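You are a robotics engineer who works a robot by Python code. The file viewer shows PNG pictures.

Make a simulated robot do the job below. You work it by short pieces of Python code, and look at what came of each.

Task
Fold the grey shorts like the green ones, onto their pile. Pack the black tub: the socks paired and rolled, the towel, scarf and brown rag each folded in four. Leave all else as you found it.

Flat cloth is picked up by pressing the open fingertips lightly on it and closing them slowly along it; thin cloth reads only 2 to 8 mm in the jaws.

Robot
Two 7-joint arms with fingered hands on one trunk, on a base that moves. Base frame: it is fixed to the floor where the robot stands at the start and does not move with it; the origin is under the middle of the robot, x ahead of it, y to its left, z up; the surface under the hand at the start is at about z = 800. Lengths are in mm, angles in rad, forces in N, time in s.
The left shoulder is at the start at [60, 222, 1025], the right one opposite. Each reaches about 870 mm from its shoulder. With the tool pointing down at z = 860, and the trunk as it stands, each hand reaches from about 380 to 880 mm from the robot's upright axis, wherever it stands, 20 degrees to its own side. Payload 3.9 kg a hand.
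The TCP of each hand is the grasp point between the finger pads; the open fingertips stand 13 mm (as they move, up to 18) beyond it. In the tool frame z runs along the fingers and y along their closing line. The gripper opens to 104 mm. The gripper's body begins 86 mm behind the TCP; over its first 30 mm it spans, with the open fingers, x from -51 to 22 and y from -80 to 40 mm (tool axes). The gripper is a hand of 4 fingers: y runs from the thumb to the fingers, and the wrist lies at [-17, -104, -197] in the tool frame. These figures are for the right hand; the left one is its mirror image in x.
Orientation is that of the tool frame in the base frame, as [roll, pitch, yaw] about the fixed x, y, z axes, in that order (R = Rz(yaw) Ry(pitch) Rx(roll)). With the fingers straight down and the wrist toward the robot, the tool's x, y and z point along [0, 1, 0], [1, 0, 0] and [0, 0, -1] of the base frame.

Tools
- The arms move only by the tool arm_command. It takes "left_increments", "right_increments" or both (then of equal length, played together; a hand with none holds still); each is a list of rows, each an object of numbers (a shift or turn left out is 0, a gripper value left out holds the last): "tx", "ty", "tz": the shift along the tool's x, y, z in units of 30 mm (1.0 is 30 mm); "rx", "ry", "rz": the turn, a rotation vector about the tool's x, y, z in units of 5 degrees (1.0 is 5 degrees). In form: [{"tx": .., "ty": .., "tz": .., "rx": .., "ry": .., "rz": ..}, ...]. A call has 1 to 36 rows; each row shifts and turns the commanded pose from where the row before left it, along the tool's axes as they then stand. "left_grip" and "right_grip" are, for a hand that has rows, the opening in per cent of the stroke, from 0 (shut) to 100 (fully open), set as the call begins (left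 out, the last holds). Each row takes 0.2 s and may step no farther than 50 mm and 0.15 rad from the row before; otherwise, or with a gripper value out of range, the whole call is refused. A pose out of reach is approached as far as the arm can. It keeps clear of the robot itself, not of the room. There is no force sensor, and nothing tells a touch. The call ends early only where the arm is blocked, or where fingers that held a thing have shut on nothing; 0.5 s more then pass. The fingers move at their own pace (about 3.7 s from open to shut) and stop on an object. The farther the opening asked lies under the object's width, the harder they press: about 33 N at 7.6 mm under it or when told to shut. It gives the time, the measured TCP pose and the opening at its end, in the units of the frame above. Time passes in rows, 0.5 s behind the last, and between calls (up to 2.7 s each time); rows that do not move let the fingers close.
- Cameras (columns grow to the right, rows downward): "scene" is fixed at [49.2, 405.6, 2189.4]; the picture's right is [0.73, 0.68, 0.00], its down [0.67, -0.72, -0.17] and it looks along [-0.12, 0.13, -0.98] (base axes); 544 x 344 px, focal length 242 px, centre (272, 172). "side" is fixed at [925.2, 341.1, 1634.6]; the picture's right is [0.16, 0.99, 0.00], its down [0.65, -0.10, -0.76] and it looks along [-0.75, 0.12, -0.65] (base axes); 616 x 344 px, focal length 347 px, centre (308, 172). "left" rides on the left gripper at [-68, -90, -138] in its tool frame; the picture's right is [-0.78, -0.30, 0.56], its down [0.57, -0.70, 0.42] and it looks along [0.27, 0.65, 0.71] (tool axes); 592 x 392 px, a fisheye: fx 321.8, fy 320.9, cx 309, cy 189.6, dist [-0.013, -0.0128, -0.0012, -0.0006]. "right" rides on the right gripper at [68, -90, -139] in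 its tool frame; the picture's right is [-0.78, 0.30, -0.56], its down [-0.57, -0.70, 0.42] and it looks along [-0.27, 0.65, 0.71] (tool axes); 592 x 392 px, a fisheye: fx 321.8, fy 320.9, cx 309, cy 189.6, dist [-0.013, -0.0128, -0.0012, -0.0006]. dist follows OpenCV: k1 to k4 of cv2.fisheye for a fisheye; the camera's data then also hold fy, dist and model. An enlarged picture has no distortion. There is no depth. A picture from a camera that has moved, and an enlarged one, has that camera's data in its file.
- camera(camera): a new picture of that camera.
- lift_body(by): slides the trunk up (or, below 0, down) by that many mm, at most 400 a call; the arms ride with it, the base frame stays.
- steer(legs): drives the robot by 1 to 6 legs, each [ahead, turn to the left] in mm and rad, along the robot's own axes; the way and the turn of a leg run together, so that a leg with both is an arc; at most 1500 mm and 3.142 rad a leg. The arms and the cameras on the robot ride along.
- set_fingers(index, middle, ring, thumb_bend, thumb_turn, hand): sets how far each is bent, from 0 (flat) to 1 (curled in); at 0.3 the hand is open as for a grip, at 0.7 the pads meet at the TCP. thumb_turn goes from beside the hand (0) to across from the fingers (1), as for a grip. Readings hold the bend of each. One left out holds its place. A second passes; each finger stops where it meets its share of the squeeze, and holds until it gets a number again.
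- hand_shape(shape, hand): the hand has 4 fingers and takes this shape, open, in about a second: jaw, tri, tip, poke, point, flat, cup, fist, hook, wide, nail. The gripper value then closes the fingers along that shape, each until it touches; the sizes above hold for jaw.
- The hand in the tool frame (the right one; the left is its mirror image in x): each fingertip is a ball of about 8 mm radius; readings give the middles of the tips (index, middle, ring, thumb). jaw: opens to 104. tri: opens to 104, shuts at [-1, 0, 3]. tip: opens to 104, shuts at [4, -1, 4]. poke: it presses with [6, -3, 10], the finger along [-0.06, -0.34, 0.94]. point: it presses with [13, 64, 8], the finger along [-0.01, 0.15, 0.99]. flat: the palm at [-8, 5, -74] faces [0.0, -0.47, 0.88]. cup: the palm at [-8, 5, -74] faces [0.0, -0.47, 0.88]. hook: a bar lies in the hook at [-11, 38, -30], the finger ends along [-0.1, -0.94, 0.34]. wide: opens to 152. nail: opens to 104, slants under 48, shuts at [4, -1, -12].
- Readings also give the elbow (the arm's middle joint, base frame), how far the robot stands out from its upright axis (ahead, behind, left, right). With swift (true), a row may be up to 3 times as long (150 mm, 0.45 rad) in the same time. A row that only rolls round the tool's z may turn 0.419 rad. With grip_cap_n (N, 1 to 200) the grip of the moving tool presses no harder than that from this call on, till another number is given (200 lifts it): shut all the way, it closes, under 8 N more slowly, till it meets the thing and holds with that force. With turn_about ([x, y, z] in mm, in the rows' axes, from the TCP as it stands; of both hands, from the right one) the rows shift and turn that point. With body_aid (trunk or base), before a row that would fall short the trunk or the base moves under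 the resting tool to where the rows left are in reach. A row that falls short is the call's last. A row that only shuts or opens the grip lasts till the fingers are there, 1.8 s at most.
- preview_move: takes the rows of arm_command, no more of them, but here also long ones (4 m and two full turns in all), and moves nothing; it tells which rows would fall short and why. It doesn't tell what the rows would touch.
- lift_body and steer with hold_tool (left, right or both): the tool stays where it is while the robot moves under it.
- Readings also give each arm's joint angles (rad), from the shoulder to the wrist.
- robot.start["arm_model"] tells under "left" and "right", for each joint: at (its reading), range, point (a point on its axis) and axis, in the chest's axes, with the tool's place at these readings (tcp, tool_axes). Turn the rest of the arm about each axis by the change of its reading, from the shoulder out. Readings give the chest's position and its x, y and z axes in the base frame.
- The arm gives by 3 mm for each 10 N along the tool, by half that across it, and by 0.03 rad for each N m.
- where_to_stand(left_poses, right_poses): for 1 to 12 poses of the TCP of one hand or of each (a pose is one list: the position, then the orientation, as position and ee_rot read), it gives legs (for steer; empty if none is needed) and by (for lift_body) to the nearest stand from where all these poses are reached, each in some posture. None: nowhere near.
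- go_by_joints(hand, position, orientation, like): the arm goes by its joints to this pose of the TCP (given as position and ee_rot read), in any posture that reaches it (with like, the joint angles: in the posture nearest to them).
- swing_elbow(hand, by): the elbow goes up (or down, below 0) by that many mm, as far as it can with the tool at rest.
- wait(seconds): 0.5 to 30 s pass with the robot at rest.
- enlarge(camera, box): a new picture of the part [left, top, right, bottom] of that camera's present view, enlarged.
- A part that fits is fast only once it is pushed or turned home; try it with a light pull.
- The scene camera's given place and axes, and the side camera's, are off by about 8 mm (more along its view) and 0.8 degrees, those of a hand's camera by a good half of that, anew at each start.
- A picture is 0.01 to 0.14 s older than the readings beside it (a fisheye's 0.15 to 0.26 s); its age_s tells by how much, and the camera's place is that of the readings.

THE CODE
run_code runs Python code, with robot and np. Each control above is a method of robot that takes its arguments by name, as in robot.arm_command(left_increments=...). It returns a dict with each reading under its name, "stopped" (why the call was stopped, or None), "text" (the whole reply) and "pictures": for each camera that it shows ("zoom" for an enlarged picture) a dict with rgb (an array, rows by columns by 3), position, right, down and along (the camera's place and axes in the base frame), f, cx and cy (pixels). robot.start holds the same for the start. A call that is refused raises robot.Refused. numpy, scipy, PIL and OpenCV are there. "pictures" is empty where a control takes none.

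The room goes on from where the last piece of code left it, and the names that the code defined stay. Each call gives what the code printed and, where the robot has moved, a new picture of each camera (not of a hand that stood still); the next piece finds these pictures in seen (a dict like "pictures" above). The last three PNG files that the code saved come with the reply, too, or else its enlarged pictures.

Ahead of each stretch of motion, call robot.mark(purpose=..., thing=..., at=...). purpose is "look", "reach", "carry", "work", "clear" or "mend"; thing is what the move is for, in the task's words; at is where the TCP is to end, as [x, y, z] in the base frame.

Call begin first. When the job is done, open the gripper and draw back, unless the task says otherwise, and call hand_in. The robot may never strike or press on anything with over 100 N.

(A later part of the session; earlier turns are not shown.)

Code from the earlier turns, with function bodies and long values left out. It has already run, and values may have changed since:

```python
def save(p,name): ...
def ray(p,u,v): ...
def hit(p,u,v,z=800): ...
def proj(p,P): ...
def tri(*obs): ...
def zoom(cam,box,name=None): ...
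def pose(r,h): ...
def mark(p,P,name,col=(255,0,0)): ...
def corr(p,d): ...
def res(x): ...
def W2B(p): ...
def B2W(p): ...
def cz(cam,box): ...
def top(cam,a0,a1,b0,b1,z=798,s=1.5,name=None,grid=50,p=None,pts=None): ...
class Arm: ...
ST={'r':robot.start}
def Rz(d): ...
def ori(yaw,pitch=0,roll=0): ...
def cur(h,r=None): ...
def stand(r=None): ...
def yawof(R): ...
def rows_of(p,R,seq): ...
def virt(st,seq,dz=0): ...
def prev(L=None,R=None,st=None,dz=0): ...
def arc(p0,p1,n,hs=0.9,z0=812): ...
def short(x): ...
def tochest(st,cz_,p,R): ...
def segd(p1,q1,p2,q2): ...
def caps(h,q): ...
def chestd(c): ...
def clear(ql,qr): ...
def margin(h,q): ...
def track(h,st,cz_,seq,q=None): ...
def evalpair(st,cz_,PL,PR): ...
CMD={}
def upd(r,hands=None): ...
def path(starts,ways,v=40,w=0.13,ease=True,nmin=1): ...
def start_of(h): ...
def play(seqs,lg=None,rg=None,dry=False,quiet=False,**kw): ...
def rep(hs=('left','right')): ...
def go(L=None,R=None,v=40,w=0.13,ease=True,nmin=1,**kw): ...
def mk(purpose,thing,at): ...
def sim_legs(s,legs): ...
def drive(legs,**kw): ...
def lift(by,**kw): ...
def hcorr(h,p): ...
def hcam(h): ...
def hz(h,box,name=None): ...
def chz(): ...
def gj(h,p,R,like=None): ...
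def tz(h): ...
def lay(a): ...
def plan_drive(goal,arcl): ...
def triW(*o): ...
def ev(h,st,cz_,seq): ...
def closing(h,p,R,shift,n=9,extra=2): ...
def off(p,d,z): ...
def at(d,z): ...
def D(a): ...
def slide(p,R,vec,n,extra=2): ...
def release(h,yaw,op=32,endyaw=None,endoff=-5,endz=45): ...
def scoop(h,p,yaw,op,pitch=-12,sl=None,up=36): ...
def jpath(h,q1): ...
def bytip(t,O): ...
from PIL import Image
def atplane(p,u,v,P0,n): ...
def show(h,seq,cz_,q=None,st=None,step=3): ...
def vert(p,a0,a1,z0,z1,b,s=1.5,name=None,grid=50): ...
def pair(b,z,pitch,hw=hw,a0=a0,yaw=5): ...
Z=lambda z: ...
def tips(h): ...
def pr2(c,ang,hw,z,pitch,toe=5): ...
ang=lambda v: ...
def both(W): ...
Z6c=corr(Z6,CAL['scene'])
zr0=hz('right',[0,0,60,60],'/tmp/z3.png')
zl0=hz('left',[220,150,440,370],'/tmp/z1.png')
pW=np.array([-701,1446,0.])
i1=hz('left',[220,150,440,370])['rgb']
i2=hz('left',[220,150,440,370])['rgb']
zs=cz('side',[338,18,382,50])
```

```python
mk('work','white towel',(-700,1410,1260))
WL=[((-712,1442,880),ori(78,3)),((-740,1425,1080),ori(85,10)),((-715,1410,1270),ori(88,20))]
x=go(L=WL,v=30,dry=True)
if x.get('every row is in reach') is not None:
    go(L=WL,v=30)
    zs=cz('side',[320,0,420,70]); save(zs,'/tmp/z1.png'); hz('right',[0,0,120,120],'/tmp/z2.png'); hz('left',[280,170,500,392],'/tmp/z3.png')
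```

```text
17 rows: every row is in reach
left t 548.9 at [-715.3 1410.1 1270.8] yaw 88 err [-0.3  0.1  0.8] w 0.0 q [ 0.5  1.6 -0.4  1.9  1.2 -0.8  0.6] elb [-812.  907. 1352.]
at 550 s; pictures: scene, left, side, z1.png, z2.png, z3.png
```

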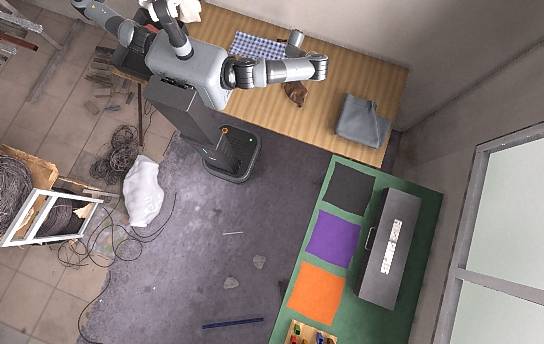

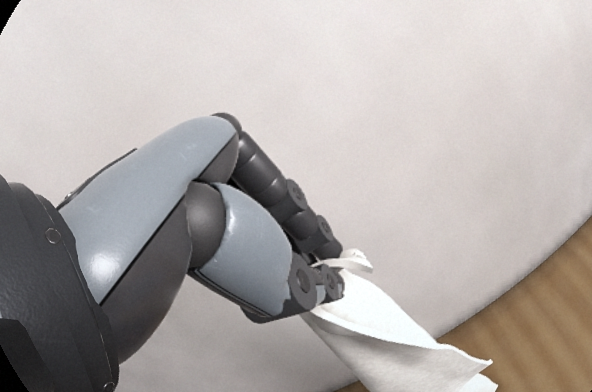

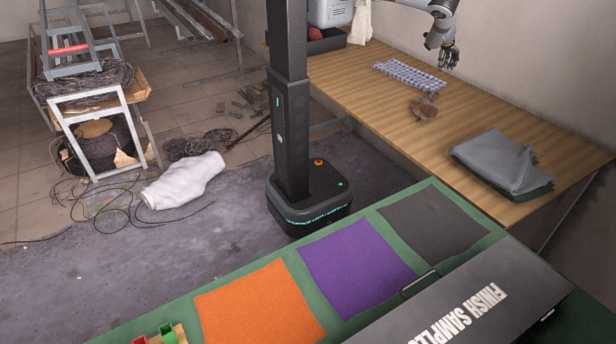

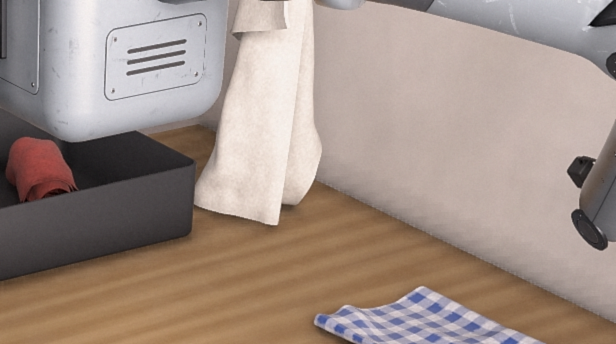

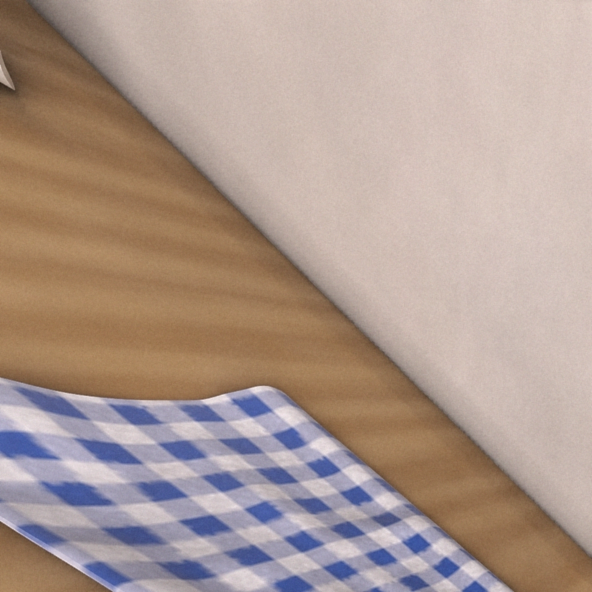

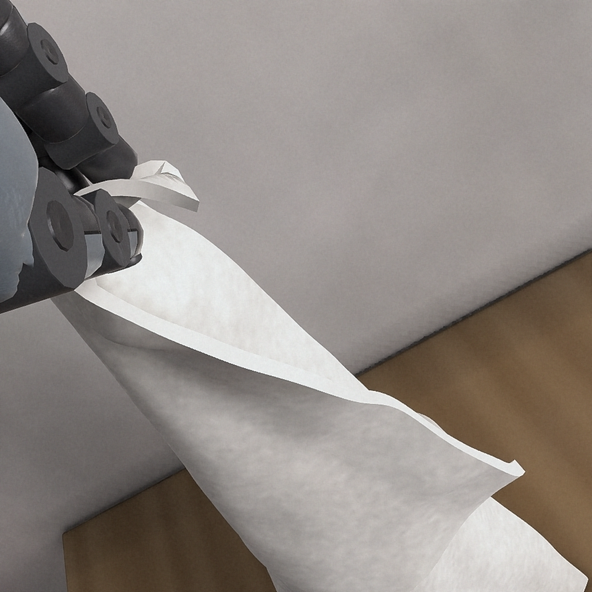

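```python
mk('carry','white towel',(-530,1110,1400))
lift(110)
WL=[((-560,1400,1410),ori(80,22))]; WR=[((-130,1330,1100),ori(115,20))]
x=go(L=WL,R=WR,v=25,dry=True)
if x.get('every row is in reach') is not None:
    go(L=WL,R=WR,v=25)
    drive([(-270,0)]); rep()
    zs=cz('side',[290,0,420,90]); save(zs,'/tmp/z1.png'); zr0=hz('right',[0,0,260,260],'/tmp/z2.png'); zl0=hz('left',[280,170,500,392],'/tmp/z3.png')
```

```text
chest [-573.3, 589.6, 1439.1] None
8 rows: every row is in reach
left t 555.5 at [-560.  1399.8 1411.4] yaw 80 err [-0.  -0.2  1.4] w 0.0 q [ 0.7  1.4 -0.5  2.1  0.9 -1.   0.8] elb [-795.  964. 1432.]
right t 555.5 at [-130.2 1330.2 1100.9] yaw 115 err [-0.2  0.2  0.9] w 31.6 q [ 0.6  1.3 -1.2  2.  -0.2 -0.4  1.6] elb [ 176.  953. 1379.]
stand [-305.6  485.9   90.2] None
left t 558.2 at [-557.  1126.4 1411.6] yaw 80 err None w 0.0 q [ 0.7  1.4 -0.5  2.1  0.9 -1.   0.8] elb [-793.  692. 1432.]
right t 558.2 at [-127.1 1055.2 1101.1] yaw 115 err None w 31.6 q [ 0.6  1.3 -1.2  2.  -0.2 -0.4  1.6] elb [ 177.  678. 1379.]
at 560 s; pictures: scene, right, left, side, z1.png, z2.png, z3.png
```

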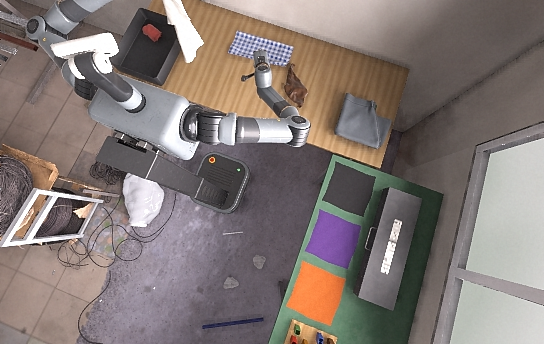

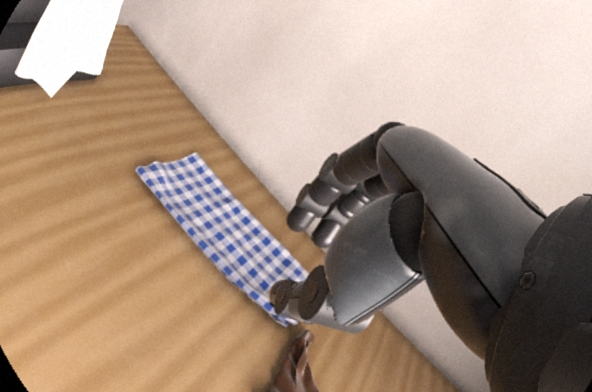

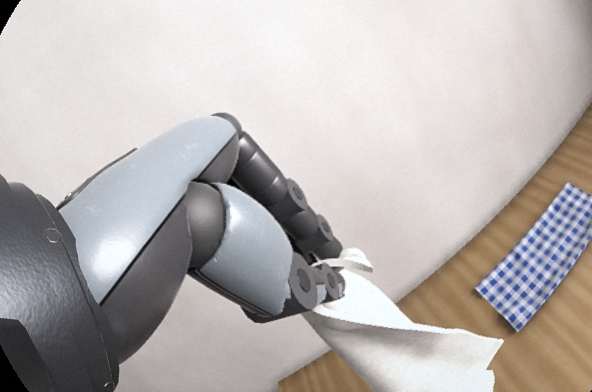

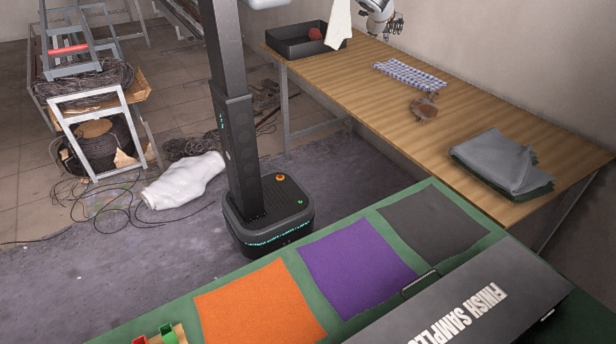

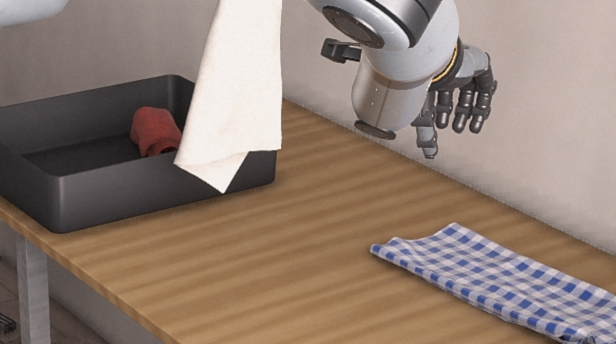

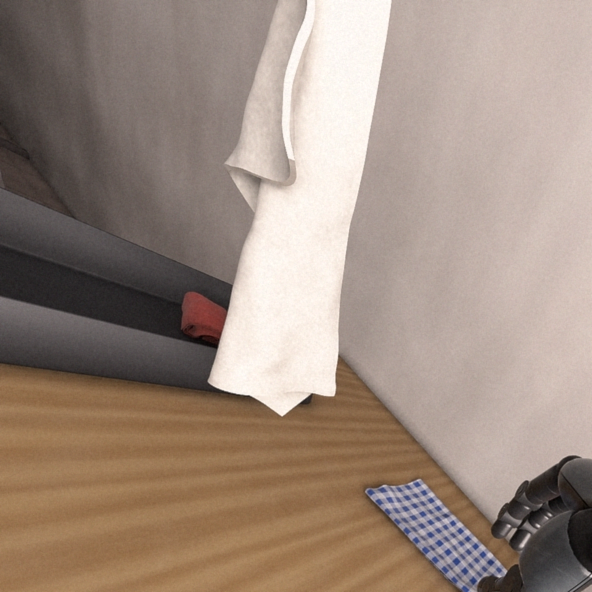

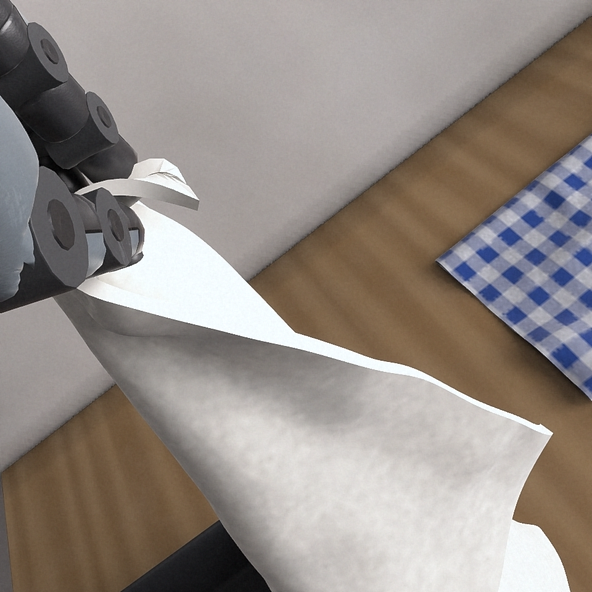

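```python
zr1=hz('right',[20,0,160,100],'/tmp/z1.png'); zl1=hz('left',[400,280,530,392],'/tmp/z2.png'); zc=cz('scene',[160,0,215,70]); save(zc,'/tmp/z3.png')
print('corner',triW((zl0,551,433),(zr0,293,183)))
print('low',triW((zs,224,193),(zr0,283,415)),triW((zs,175,163),(zr0,209,381)),triW((zs,281,148),(zr0,335,394)))
```

```text
corner (array([-506.9, 1095.5, 1179.8]), [12.1, 12.1])
low (array([-707.5, 1203.5,  791.1]), [25.9, 25.9]) (array([-701.1, 1096.1,  855.5]), [23.5, 23.5]) (array([-751.1, 1335.5,  831. ]), [16.8, 16.8])
at 564 s; pictures: z1.png, z2.png, z3.png
```

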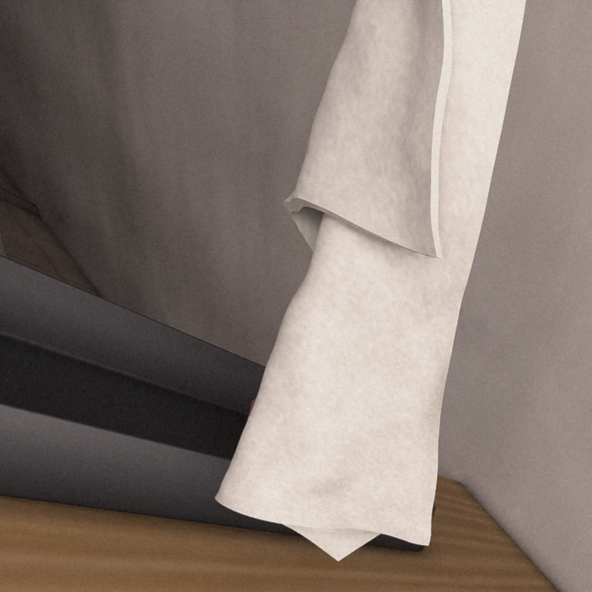

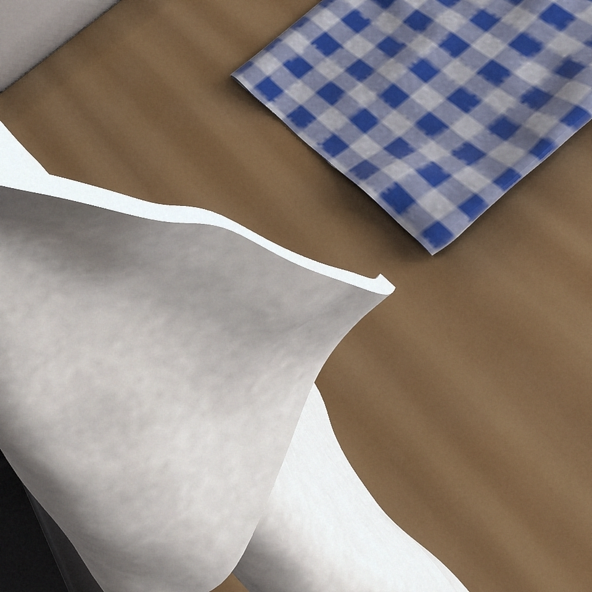

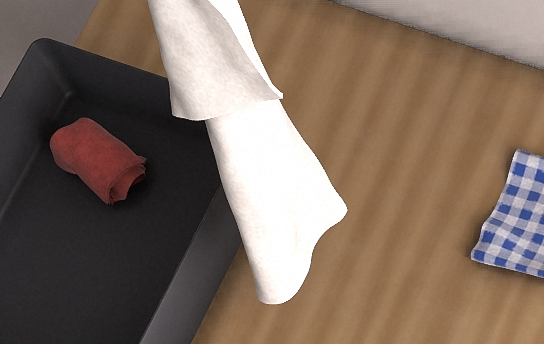

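```python
print('corner',triW((zl1,393,290),(zr1,438,255)),triW((zl1,393,290),(zr1,438,255),(zc,283,98)))
print('fold',triW((zr1,286,203),(zc,173,115)))
print('edge up',triW((zl1,205,213),(zr1,447,20)))
print('long corner',triW((zr1,431,545),(zc,346,211)))
print('low fold',triW((zr1,216,498),(zc,268,304)))
zs=cz('side',[300,0,380,60]); save(zs,'/tmp/z1.png')
zr1b=hz('right',[20,0,160,100]); print(np.abs(zr1b['rgb'].astype(int)-zr1['rgb']).mean())
```

```text
corner (array([-499.3, 1101. , 1189.9]), [2.3, 2.3]) (array([-499.1, 1100.7, 1189.6]), [2.7, 2.1, 0.8])
fold (array([-627.5, 1075.5, 1142.9]), [0.3, 0.3])
edge up (array([-525.5, 1098. , 1281.7]), [3.4, 3.4])
long corner (array([-537.9, 1170.7,  937.1]), [1.5, 1.5])
low fold (array([-582.9, 1028.6,  921.2]), [1.6, 1.6])
9.86778004778427
at 568 s; pictures: z1.png
```

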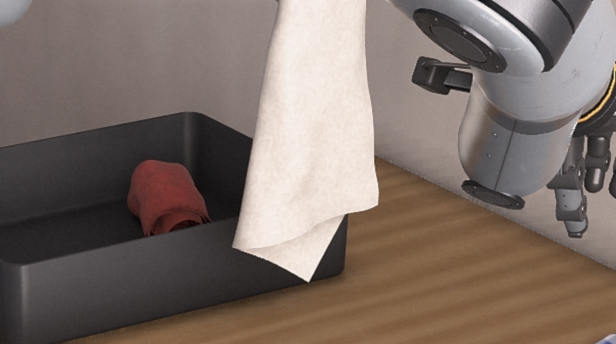

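```python
Rg=ori(100,0,72); print(Rg.round(2))
pG=np.array([-521,1097,1205.]); pre=pG-85*Rg[:,2]
WR=[((-280,1090,1170),ori(108,10,35)),(pre,Rg)]
seq=path({'right':start_of('right')},{'right':WR+[(pG,Rg)]},v=35)['right']
t=show('right',seq,chz(),q=np.array(ST['r']['right_joint angles'])); qL=np.array(ST['r']['left_joint angles']); print(clear(qL,t[-1][0]))
x=go(R=WR,v=35,dry=True)
if x.get('every row is in reach') is not None:
    mk('reach','white towel',pG)
    go(R=WR,v=35,rg=40)
```

```text
[[-0.3 -0.2 -0.9]
 [-0.1  1.  -0.2]
 [ 0.9  0.  -0.3]]
right 0 [-144. 1060. 1109.] [ 0.6  1.3 -1.2  2.  -0.  -0.4  1.5] 0
right 3 [-235. 1082. 1151.] [ 0.8  1.1 -1.3  1.9  0.6 -0.4  1.3] 0
right 6 [-328. 1098. 1193.] [ 0.9  0.9 -1.2  1.8  1.  -0.3  1.2] 0
right 9 [-420. 1110. 1229.] [ 0.9  0.6 -1.   1.7  1.1 -0.3  1.2] 0
right 12 [-509. 1100. 1211.] [ 0.8  0.3 -0.9  1.5  0.9 -0.3  1.3] 0
right 13 [-521. 1097. 1205.] [ 0.8  0.3 -0.9  1.4  0.9 -0.3  1.3] 0
120.97846924583763
12 rows: every row is in reach
right t 573.1 at [-441.6 1112.3 1230.3] yaw 100 err [-0.2  1.3 -1. ] w 40.6 q [ 1.   0.7 -1.2  1.6  0.8 -0.1  1.7] elb [  28.  815. 1330.]
at 573 s; pictures: scene, right, side
```

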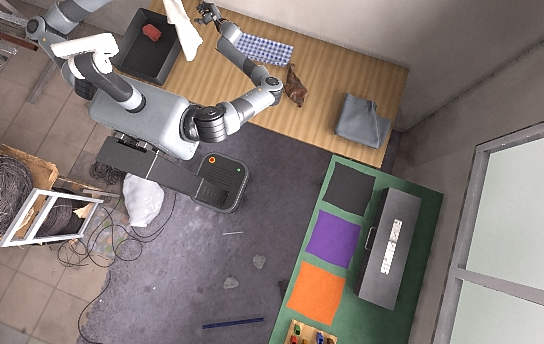

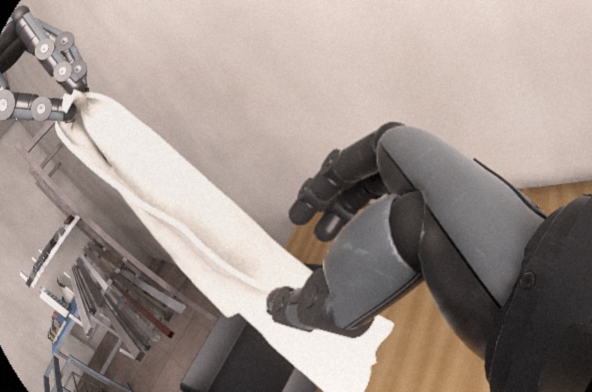

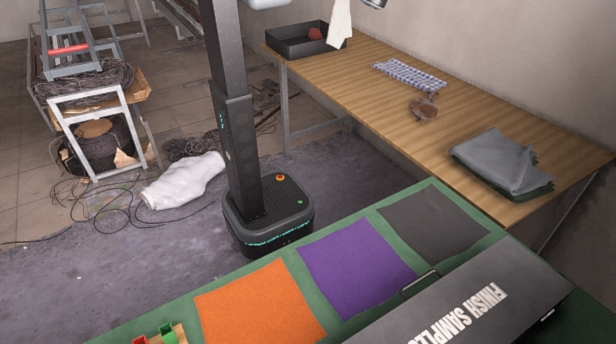

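```python
zr1=hz('right',[160,170,340,350],'/tmp/z1.png'); zl1=hz('left',[400,250,592,392],'/tmp/z2.png'); zc=cz('scene',[165,0,230,45]); save(zc,'/tmp/z3.png')
```

```text
at 573 s; pictures: z1.png, z2.png, z3.png
```

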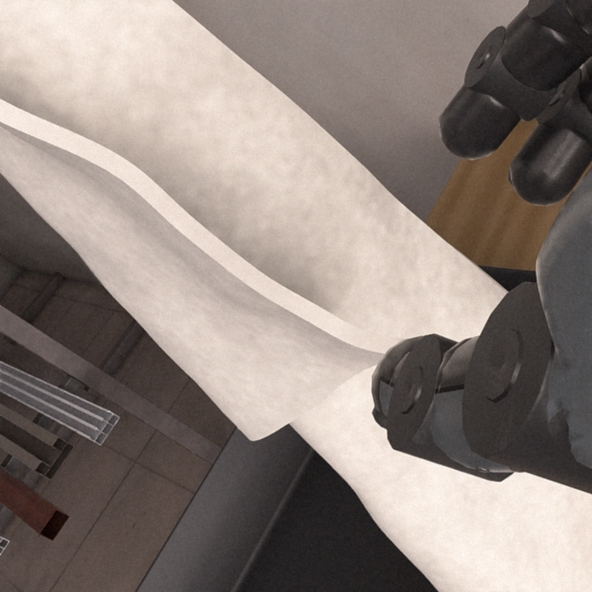

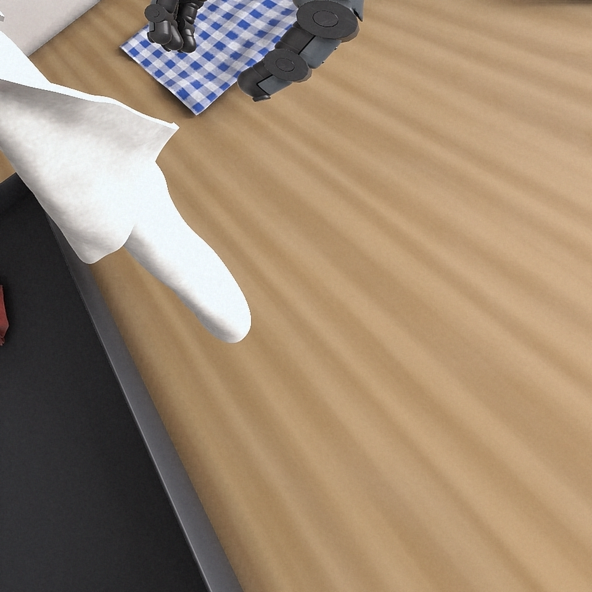

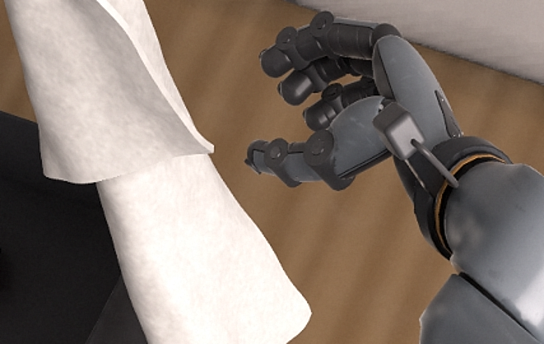

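```python
C_,e=triW((zl1,178,127),(zc,213,151)); print('corner',C_,e)
print('thumb seen',triW((zl1,252,84),(zc,260,155)), 'told',(cur('right')[0]+np.array(ST['r']['right_fingertips'])@cur('right')[1].T).round(1))
print('edge bend',triW((zl1,107,98),(zr1,118,160)))
for P_ in (C_,np.array([-525.5,1098,1281.7])): print(proj(zr1,W2B(P_[None])))
```

```text
corner [-499.5 1104.1 1187.9] [1.9, 1.9]
thumb seen (array([-446.4, 1085.3, 1224.6]), [2.5, 2.5]) told [[-452.6 1138.4 1237.5]
 [-447.5 1140.1 1218.5]
 [-436.5 1143.2 1201. ]
 [-438.8 1082.3 1229.7]]
edge bend (array([-525. , 1101.2, 1277.2]), [3.7, 3.7])
[[423.7 344.4]]
[[ 97.3 143.4]]
at 573 s; pictures: none, as the robot has not moved
```

```python
pG=np.array([-519,1099,1205.])
mk('reach','white towel',pG)
go(R=[(pG,Rg)],v=18,rg=34)
i1=hz('right',[160,150,360,350])['rgb']; zc=cz('scene',[165,0,230,45]); save(zc,'/tmp/z2.png'); zl1=hz('left',[400,250,592,392],'/tmp/z3.png'); Image.fromarray(i1).save('/tmp/z1.png')
```

```text
right t 574.8 at [-518.5 1099.6 1204.2] yaw 100 err [ 0.5  0.6 -0.8] w 35.5 q [ 0.9  0.4 -1.2  1.4  0.7 -0.2  1.7] elb [ -40.  810. 1283.]
at 575 s; pictures: scene, right, side, z2.png, z3.png, z1.png
```

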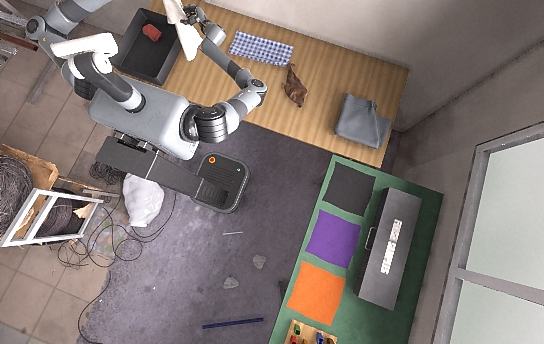

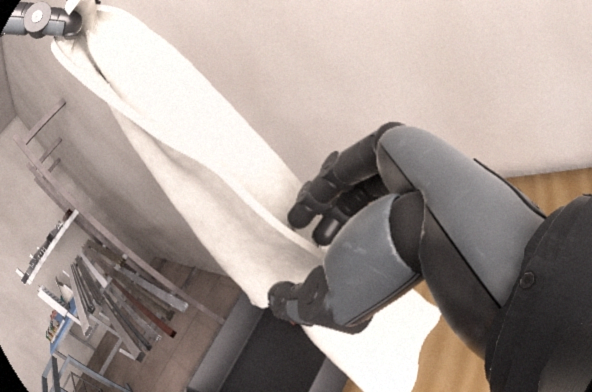

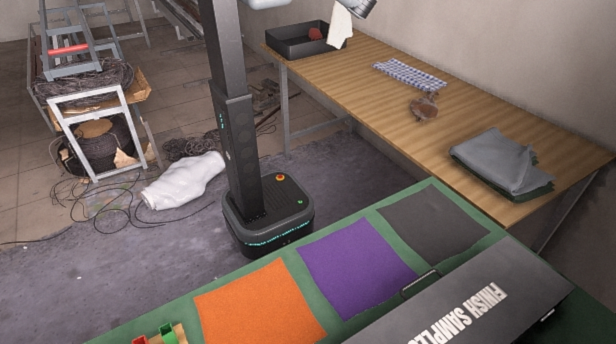

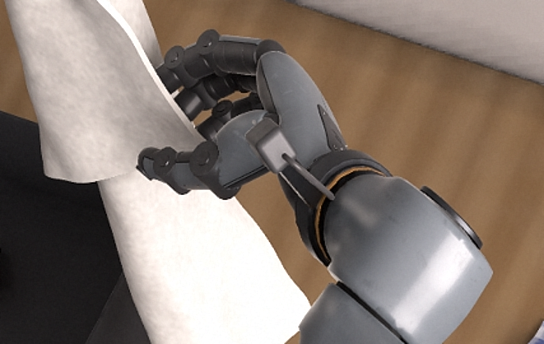

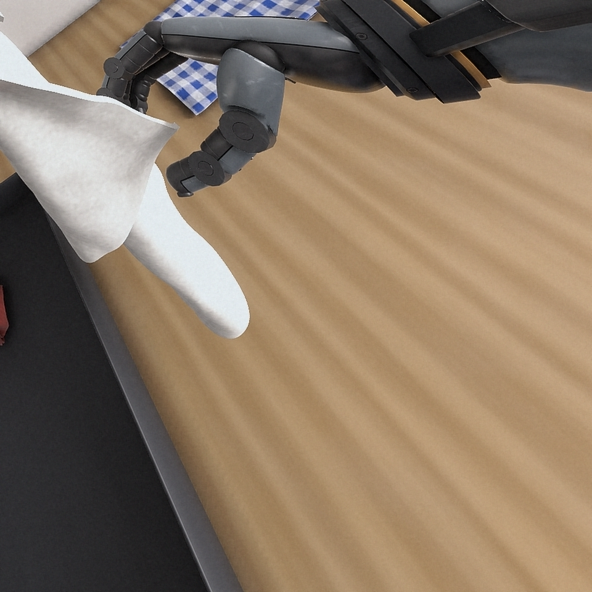

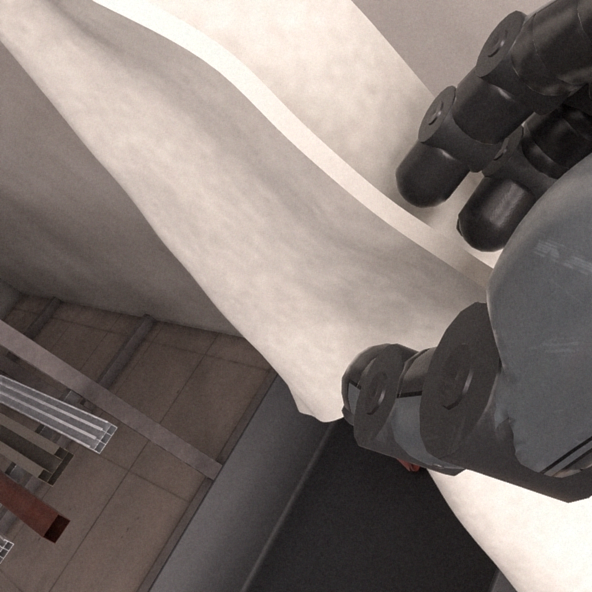

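```python
play({'right':slide(pG,Rg,3*Rg[:,2],2,6)},rg=0,grip_cap_n=14)
hz('right',[160,150,360,350],'/tmp/z1.png')
mk('work','white towel',(-410,1100,1345))
WL=[((-585,1118,1385),ori(75,20)),((-630,1105,1345),ori(72,14))]; WR=[((-460,1095,1245),ori(100,6,45)),((-412,1100,1340),ori(98,14,5))]
x=go(L=WL,R=WR,v=25,dry=True)
if x.get('every row is in reach') is not None:
    go(L=WL,R=WR,v=25)
```

```text
right t 576.8 at [-521.7 1099.6 1203.3] yaw 100 err [ 0.1  1.1 -0.8] w 0.0 q [ 0.9  0.4 -1.2  1.4  0.7 -0.2  1.7] elb [ -43.  810. 1282.]
11 rows: every row is in reach
left t 579.8 at [-625.9 1104.8 1346. ] yaw 72 err [ 4.1 -0.2  1. ] w 0.0 q [ 0.5  1.6 -0.4  2.   1.3 -0.8  0.4] elb [-811.  642. 1451.]
right t 579.8 at [-415.8 1099.1 1340.4] yaw 98 err [-3.8 -0.9  0.4] w 0.0 q [ 1.5  0.6 -1.3  1.8  0.7 -1.3  1.5] elb [ -23.  862. 1478.]
at 580 s; pictures: scene, right, left, side, z1.png
```

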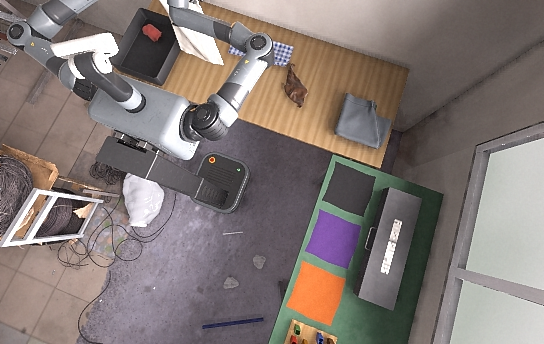

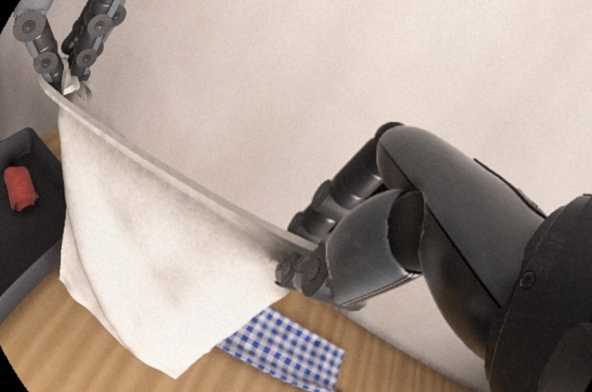

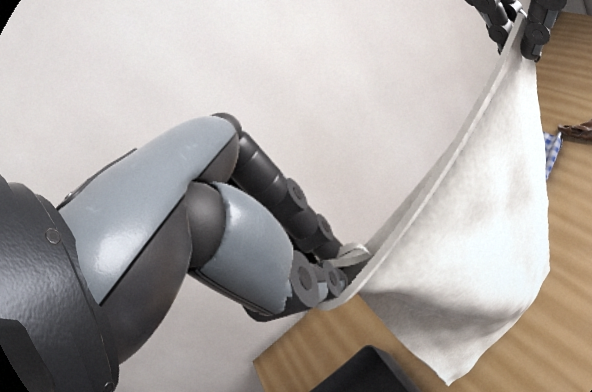

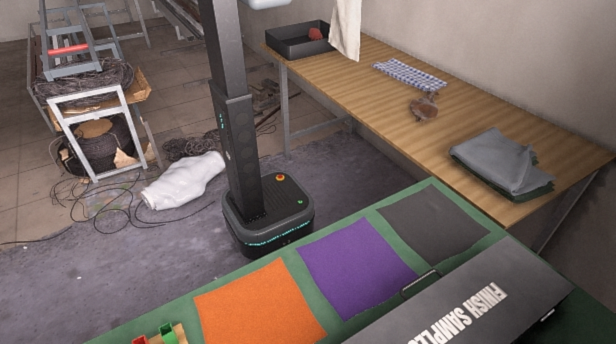

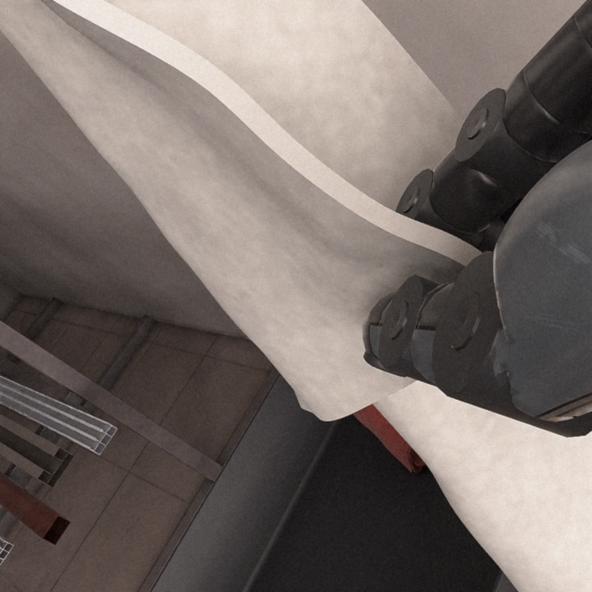

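```python
RgL=ori(80,0,-72)
WL=[((-600,1103,1290),ori(76,8,-35)),((-520,1100,1212),RgL)]; WR=[((-425,1105,1372),ori(98,14,0)),((-455,1110,1400),ori(98,14,0))]
seq=path({h:start_of(h) for h in ('left','right')},{'left':WL,'right':WR},v=25)
print([round(np.linalg.norm(a[0]-b[0])) for a,b in zip(seq['left'],seq['right'])])
tl=track('left',stand(),chz(),seq['left'],q=np.array(ST['r']['left_joint angles'])); tr=track('right',stand(),chz(),seq['right'],q=np.array(ST['r']['right_joint angles']))
print([round(clear(a[0],b[0])) for a,b in zip(tl,tr)])
x=play(seq,dry=True)
if x.get('every row is in reach') is not None:
    mk('work','white towel',(-520,1100,1212))
    play(seq)
    zl1=hz('left',[220,100,470,350],'/tmp/z1.png'); zc=cz('scene',[150,0,230,55]); save(zc,'/tmp/z2.png')
```

```text
[216, 211, 206, 200, 195, 192, 189, 186, 186, 190, 195, 199]
[97, 103, 109, 110, 105, 102, 99, 96, 96, 100, 105, 109]
12 rows: every row is in reach
left t 585.9 at [-518.9 1100.6 1213.5] yaw 80 err [1.1 0.6 1.5] w 0.0 q [ 0.4  1.  -0.3  1.5  2.2 -0.9  0.1] elb [-752.  682. 1294.]
right t 585.9 at [-455.  1111.  1397.4] yaw 98 err [ 0.   1.  -2.6] w 0.0 q [ 1.7  0.5 -1.3  1.6  0.9 -1.4  1.4] elb [ -85.  864. 1515.]
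at 587 s; pictures: scene, right, left, side, z1.png, z2.png
```

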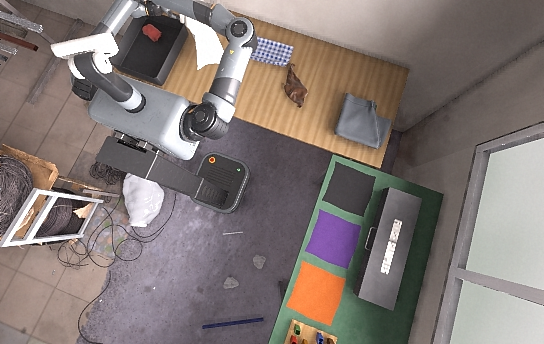

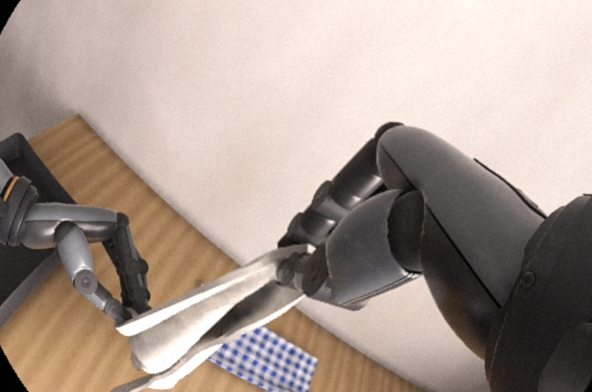

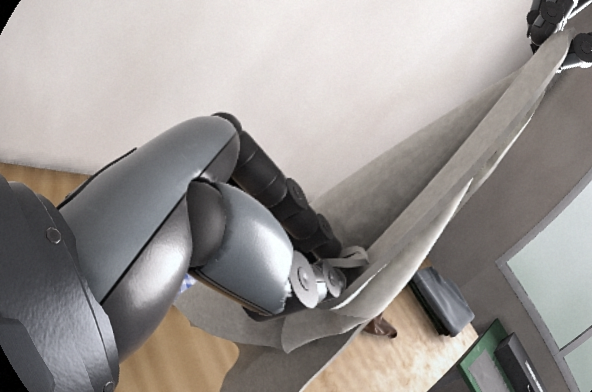

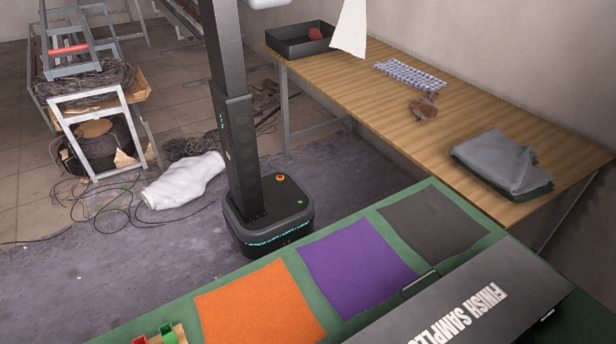

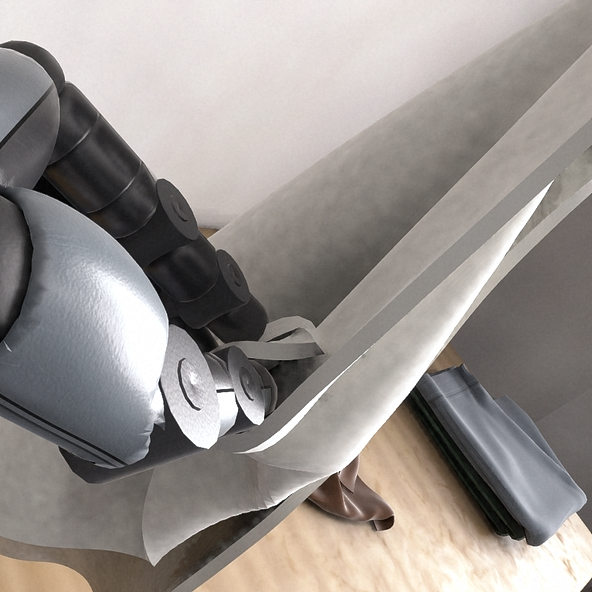

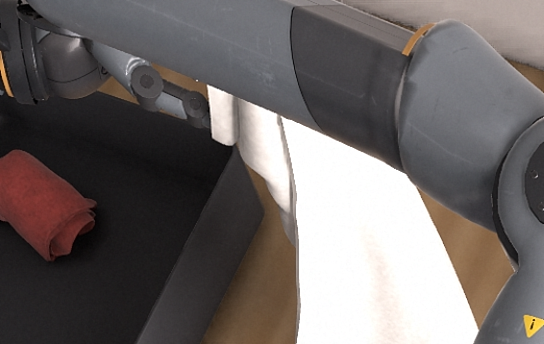

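```python
p0,R0=CMD['left']
mk('clear','white towel',p0-75*R0[:,2])
play({'left':[(p0,R0)]*4+slide(p0,R0,-75*R0[:,2]+Z(-30),4,0)},lg=38)
r=robot.wait(seconds=2); upd(r)
zl1=hz('left',[220,20,592,392],'/tmp/z1.png'); zr1=hz('right',[60,160,330,392],'/tmp/z2.png'); zc=cz('scene',[150,0,240,70]); save(zc,'/tmp/z3.png')
```

```text
left t 590.4 at [-590.1 1112.5 1205.1] yaw 80 err [ 0.2  0.1 -0.1] w 40.2 q [ 0.5  0.9 -0.2  1.2  2.2 -1.1  0. ] elb [-749.  698. 1302.]
at 594 s; pictures: scene, left, side, z1.png, z2.png, z3.png
```

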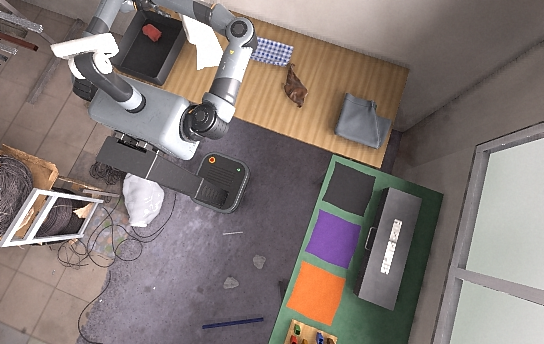

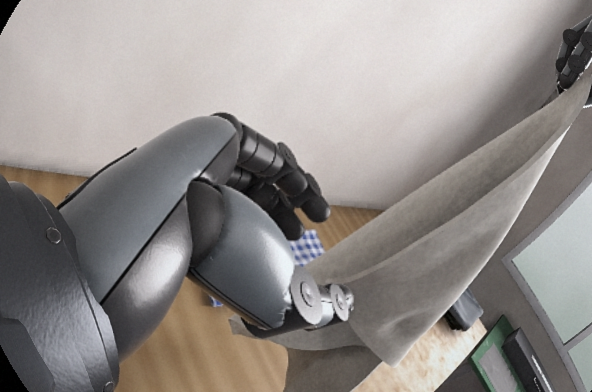

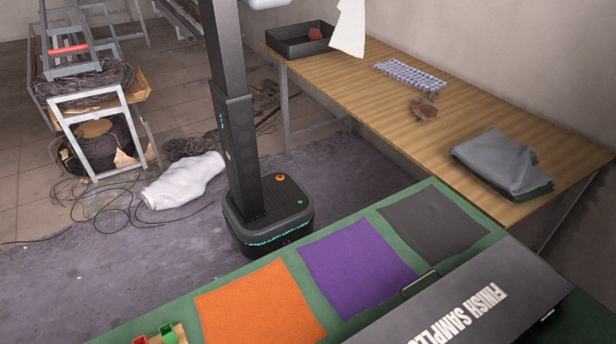

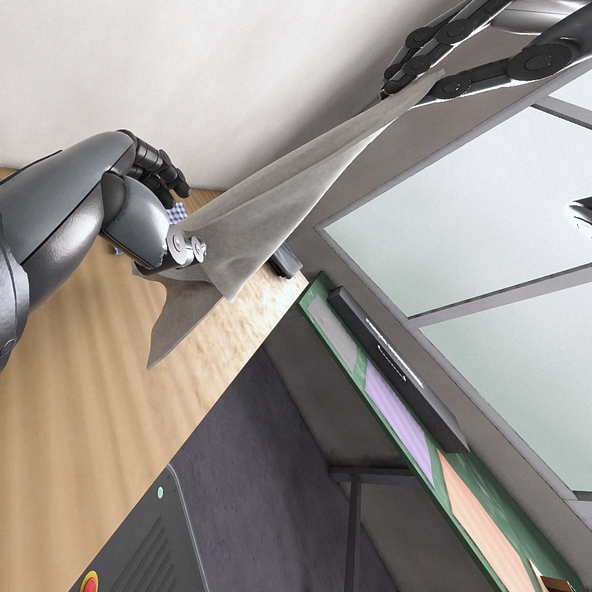

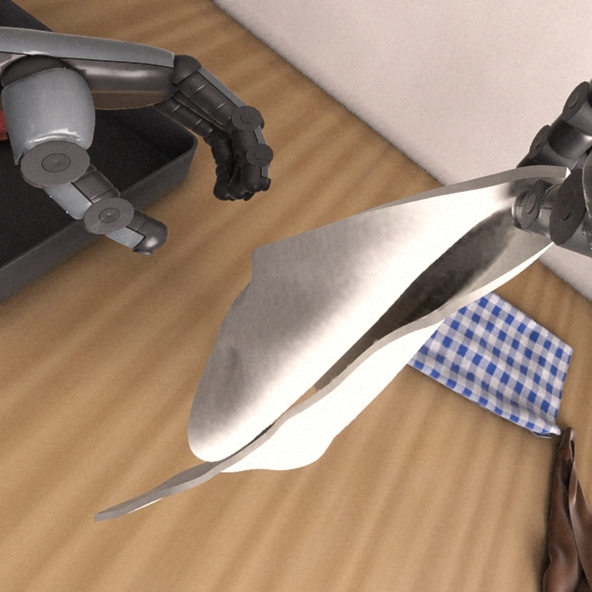

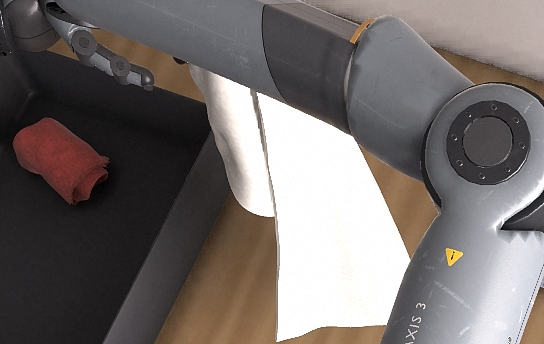

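```python
zl1=hz('left',[270,190,450,370],'/tmp/z1.png'); zr1=hz('right',[110,230,230,350],'/tmp/z2.png'); zs=cz('side',[320,0,380,45]); save(zs,'/tmp/z3.png')
```

```text
at 596 s; pictures: z1.png, z2.png, z3.png
```

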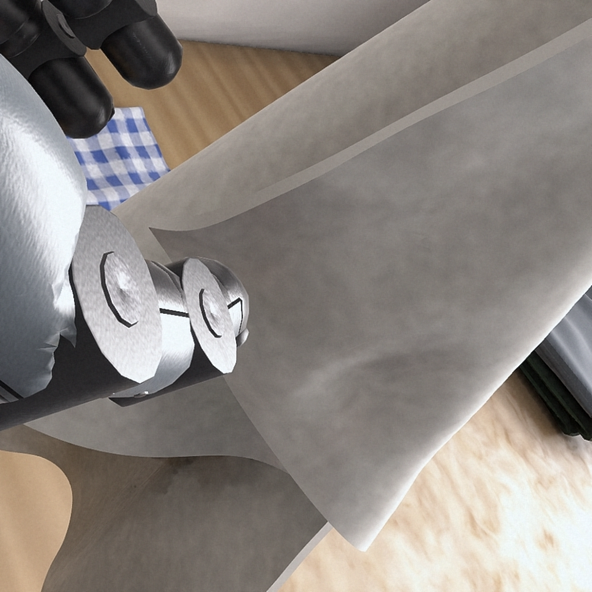

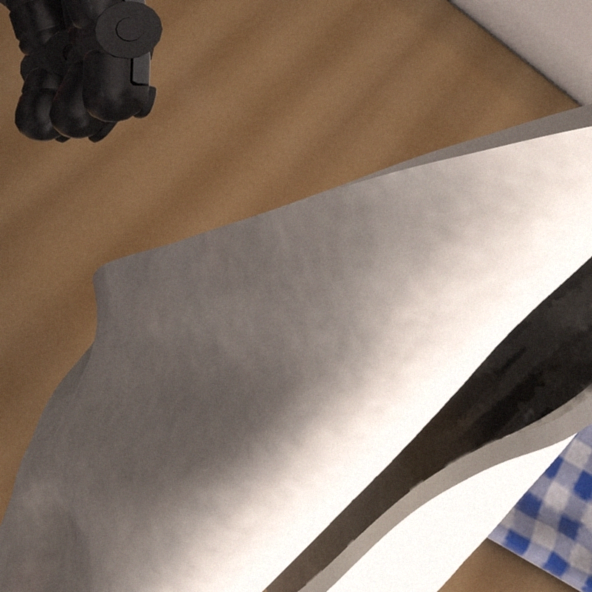

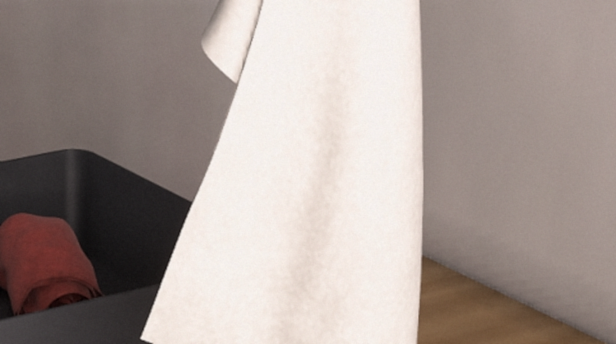

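```python
C_,e=triW((zl1,149,228),(zr1,98,268)); print('corner',C_,e)
print('fold low',triW((zl1,362,550),(zs,203,45)))
zr2=hz('right',[60,160,330,392]); zl2=hz('left',[220,20,592,392])
print('fold low2',triW((zl1,362,550),(zr2,195,450)))
print('long corner',triW((zl2,148,368),(zr2,96,518)),triW((zl2,148,368),(zs,141,340)))
# lower hem points along the left camera's ray, seen in the right picture
for uv in [(225,372),(285,465)]:
    o,d=ray(zl1,*uv); P_=np.array([o+d*t for t in np.arange(240,360,10)]); print(uv); print(np.c_[B2W(P_).round(),proj(zr1,P_).round()])
```

```text
corner [-550.4 1115.2 1168.4] [0.1, 0.1]
fold low (array([-492.3, 1028.8, 1133.2]), [1.3, 1.3])
fold low2 (array([-492.6, 1030.8, 1134.7]), [1.0, 1.0])
long corner (array([-509.6, 1005.6,  939.1]), [1.6, 1.6]) (array([-512.5, 1005.3,  942.1]), [2.6, 2.6])
(225, 372)
[[-536. 1079. 1157.   13.  432.]
 [-528. 1080. 1150.   39.  451.]
 [-521. 1082. 1144.   63.  469.]
 [-513. 1083. 1138.   87.  486.]
 [-506. 1085. 1131.  110.  502.]
 [-498. 1086. 1125.  131.  518.]
 [-491. 1088. 1118.  152.  533.]
 [-483. 1089. 1112.  172.  548.]
 [-476. 1091. 1106.  192.  562.]
 [-468. 1092. 1099.  210.  576.]
 [-461. 1094. 1093.  228.  589.]
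 [-453. 1095. 1086.  246.  602.]]
(285, 465)
[[-532. 1054. 1157.  -69.  535.]
 [-525. 1055. 1151.  -43.  558.]
 [-517. 1055. 1144.  -18.  579.]
 [-509. 1056. 1138.    6.  600.]
 [-502. 1056. 1132.   29.  620.]
 [-494. 1057. 1125.   51.  639.]
 [-486. 1057. 1119.   73.  658.]
 [-479. 1058. 1113.   94.  676.]
 [-471. 1058. 1106.  114.  693.]
 [-463. 1059. 1100.  133.  710.]
 [-456. 1059. 1093.  152.  726.]
 [-448. 1060. 1087.  170.  742.]]
at 596 s; pictures: 775_zoom.png, 776_zoom.png
```

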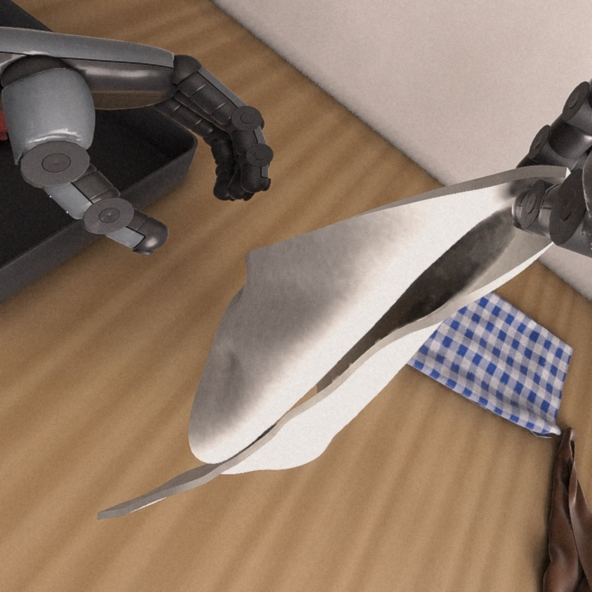

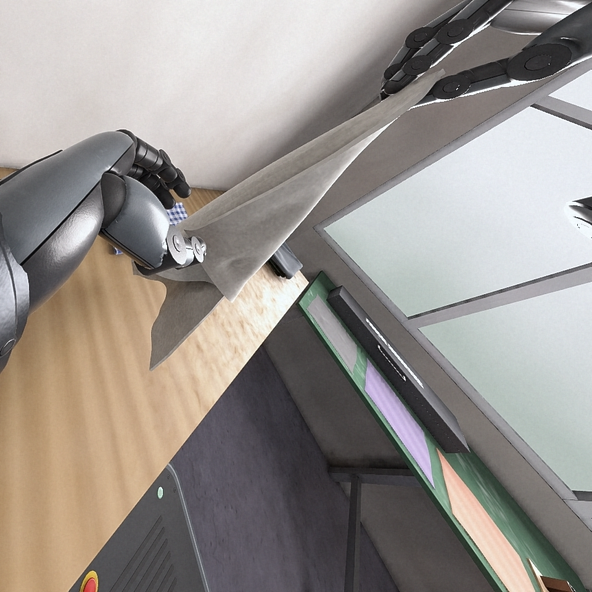

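```python
def frame(z,y):
    z=np.array(z,float); z/=np.linalg.norm(z); y=np.array(y,float); y-=z*(y@z); y/=np.linalg.norm(y); return np.c_[np.cross(y,z),y,z]
M=Rz(38); pr0=CMD['right'][0]
Cn=pr0+M@(C_-pr0); e1=M@np.array([.40,-.85,-.34]); e2=M@np.array([.33,-.02,.94]); ny=-np.cross(e1,e2)
RgL=frame(e1,ny); print(Cn,RgL.round(2))
pG=Cn+20*e1+22*e2; pre=pG-70*RgL[:,2]
WL=[(pre,RgL)]; WR=[(pr0,ori(136,14,0))]
x=go(L=WL,R=WR,v=20,w=0.07,dry=True)
if x.get('every row is in reach') is not None:
    mk('reach','white towel',pG)
    go(L=WL,R=WR,v=20,w=0.07)
    r=robot.wait(seconds=2); upd(r)
    zl1=hz('left',[250,170,450,370],'/tmp/z1.png'); zr1=hz('right',[100,200,300,392],'/tmp/z2.png'); zc=cz('scene',[150,0,230,55]); save(zc,'/tmp/z3.png')
```

```text
[-533.4 1055.4 1168.4] [[-0.4  0.3  0.8]
 [-0.1  0.9 -0.4]
 [-0.9 -0.3 -0.3]]
11 rows: every row is in reach
left t 599.2 at [-569.  1080.7 1206.3] yaw 69 err [ 0.3 -0.   0.2] w 40.2 q [ 0.6  1.  -0.4  1.2  2.2 -1.3  0.2] elb [-752.  718. 1327.]
right t 599.2 at [-455.6 1110.5 1399.5] yaw 136 err [-0.6  0.5 -0.5] w 0.0 q [ 1.6  0.6 -1.2  1.6  1.2 -0.9  0.7] elb [ -28.  860. 1500.]
at 601 s; pictures: scene, right, left, side, z1.png, z2.png, z3.png
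```

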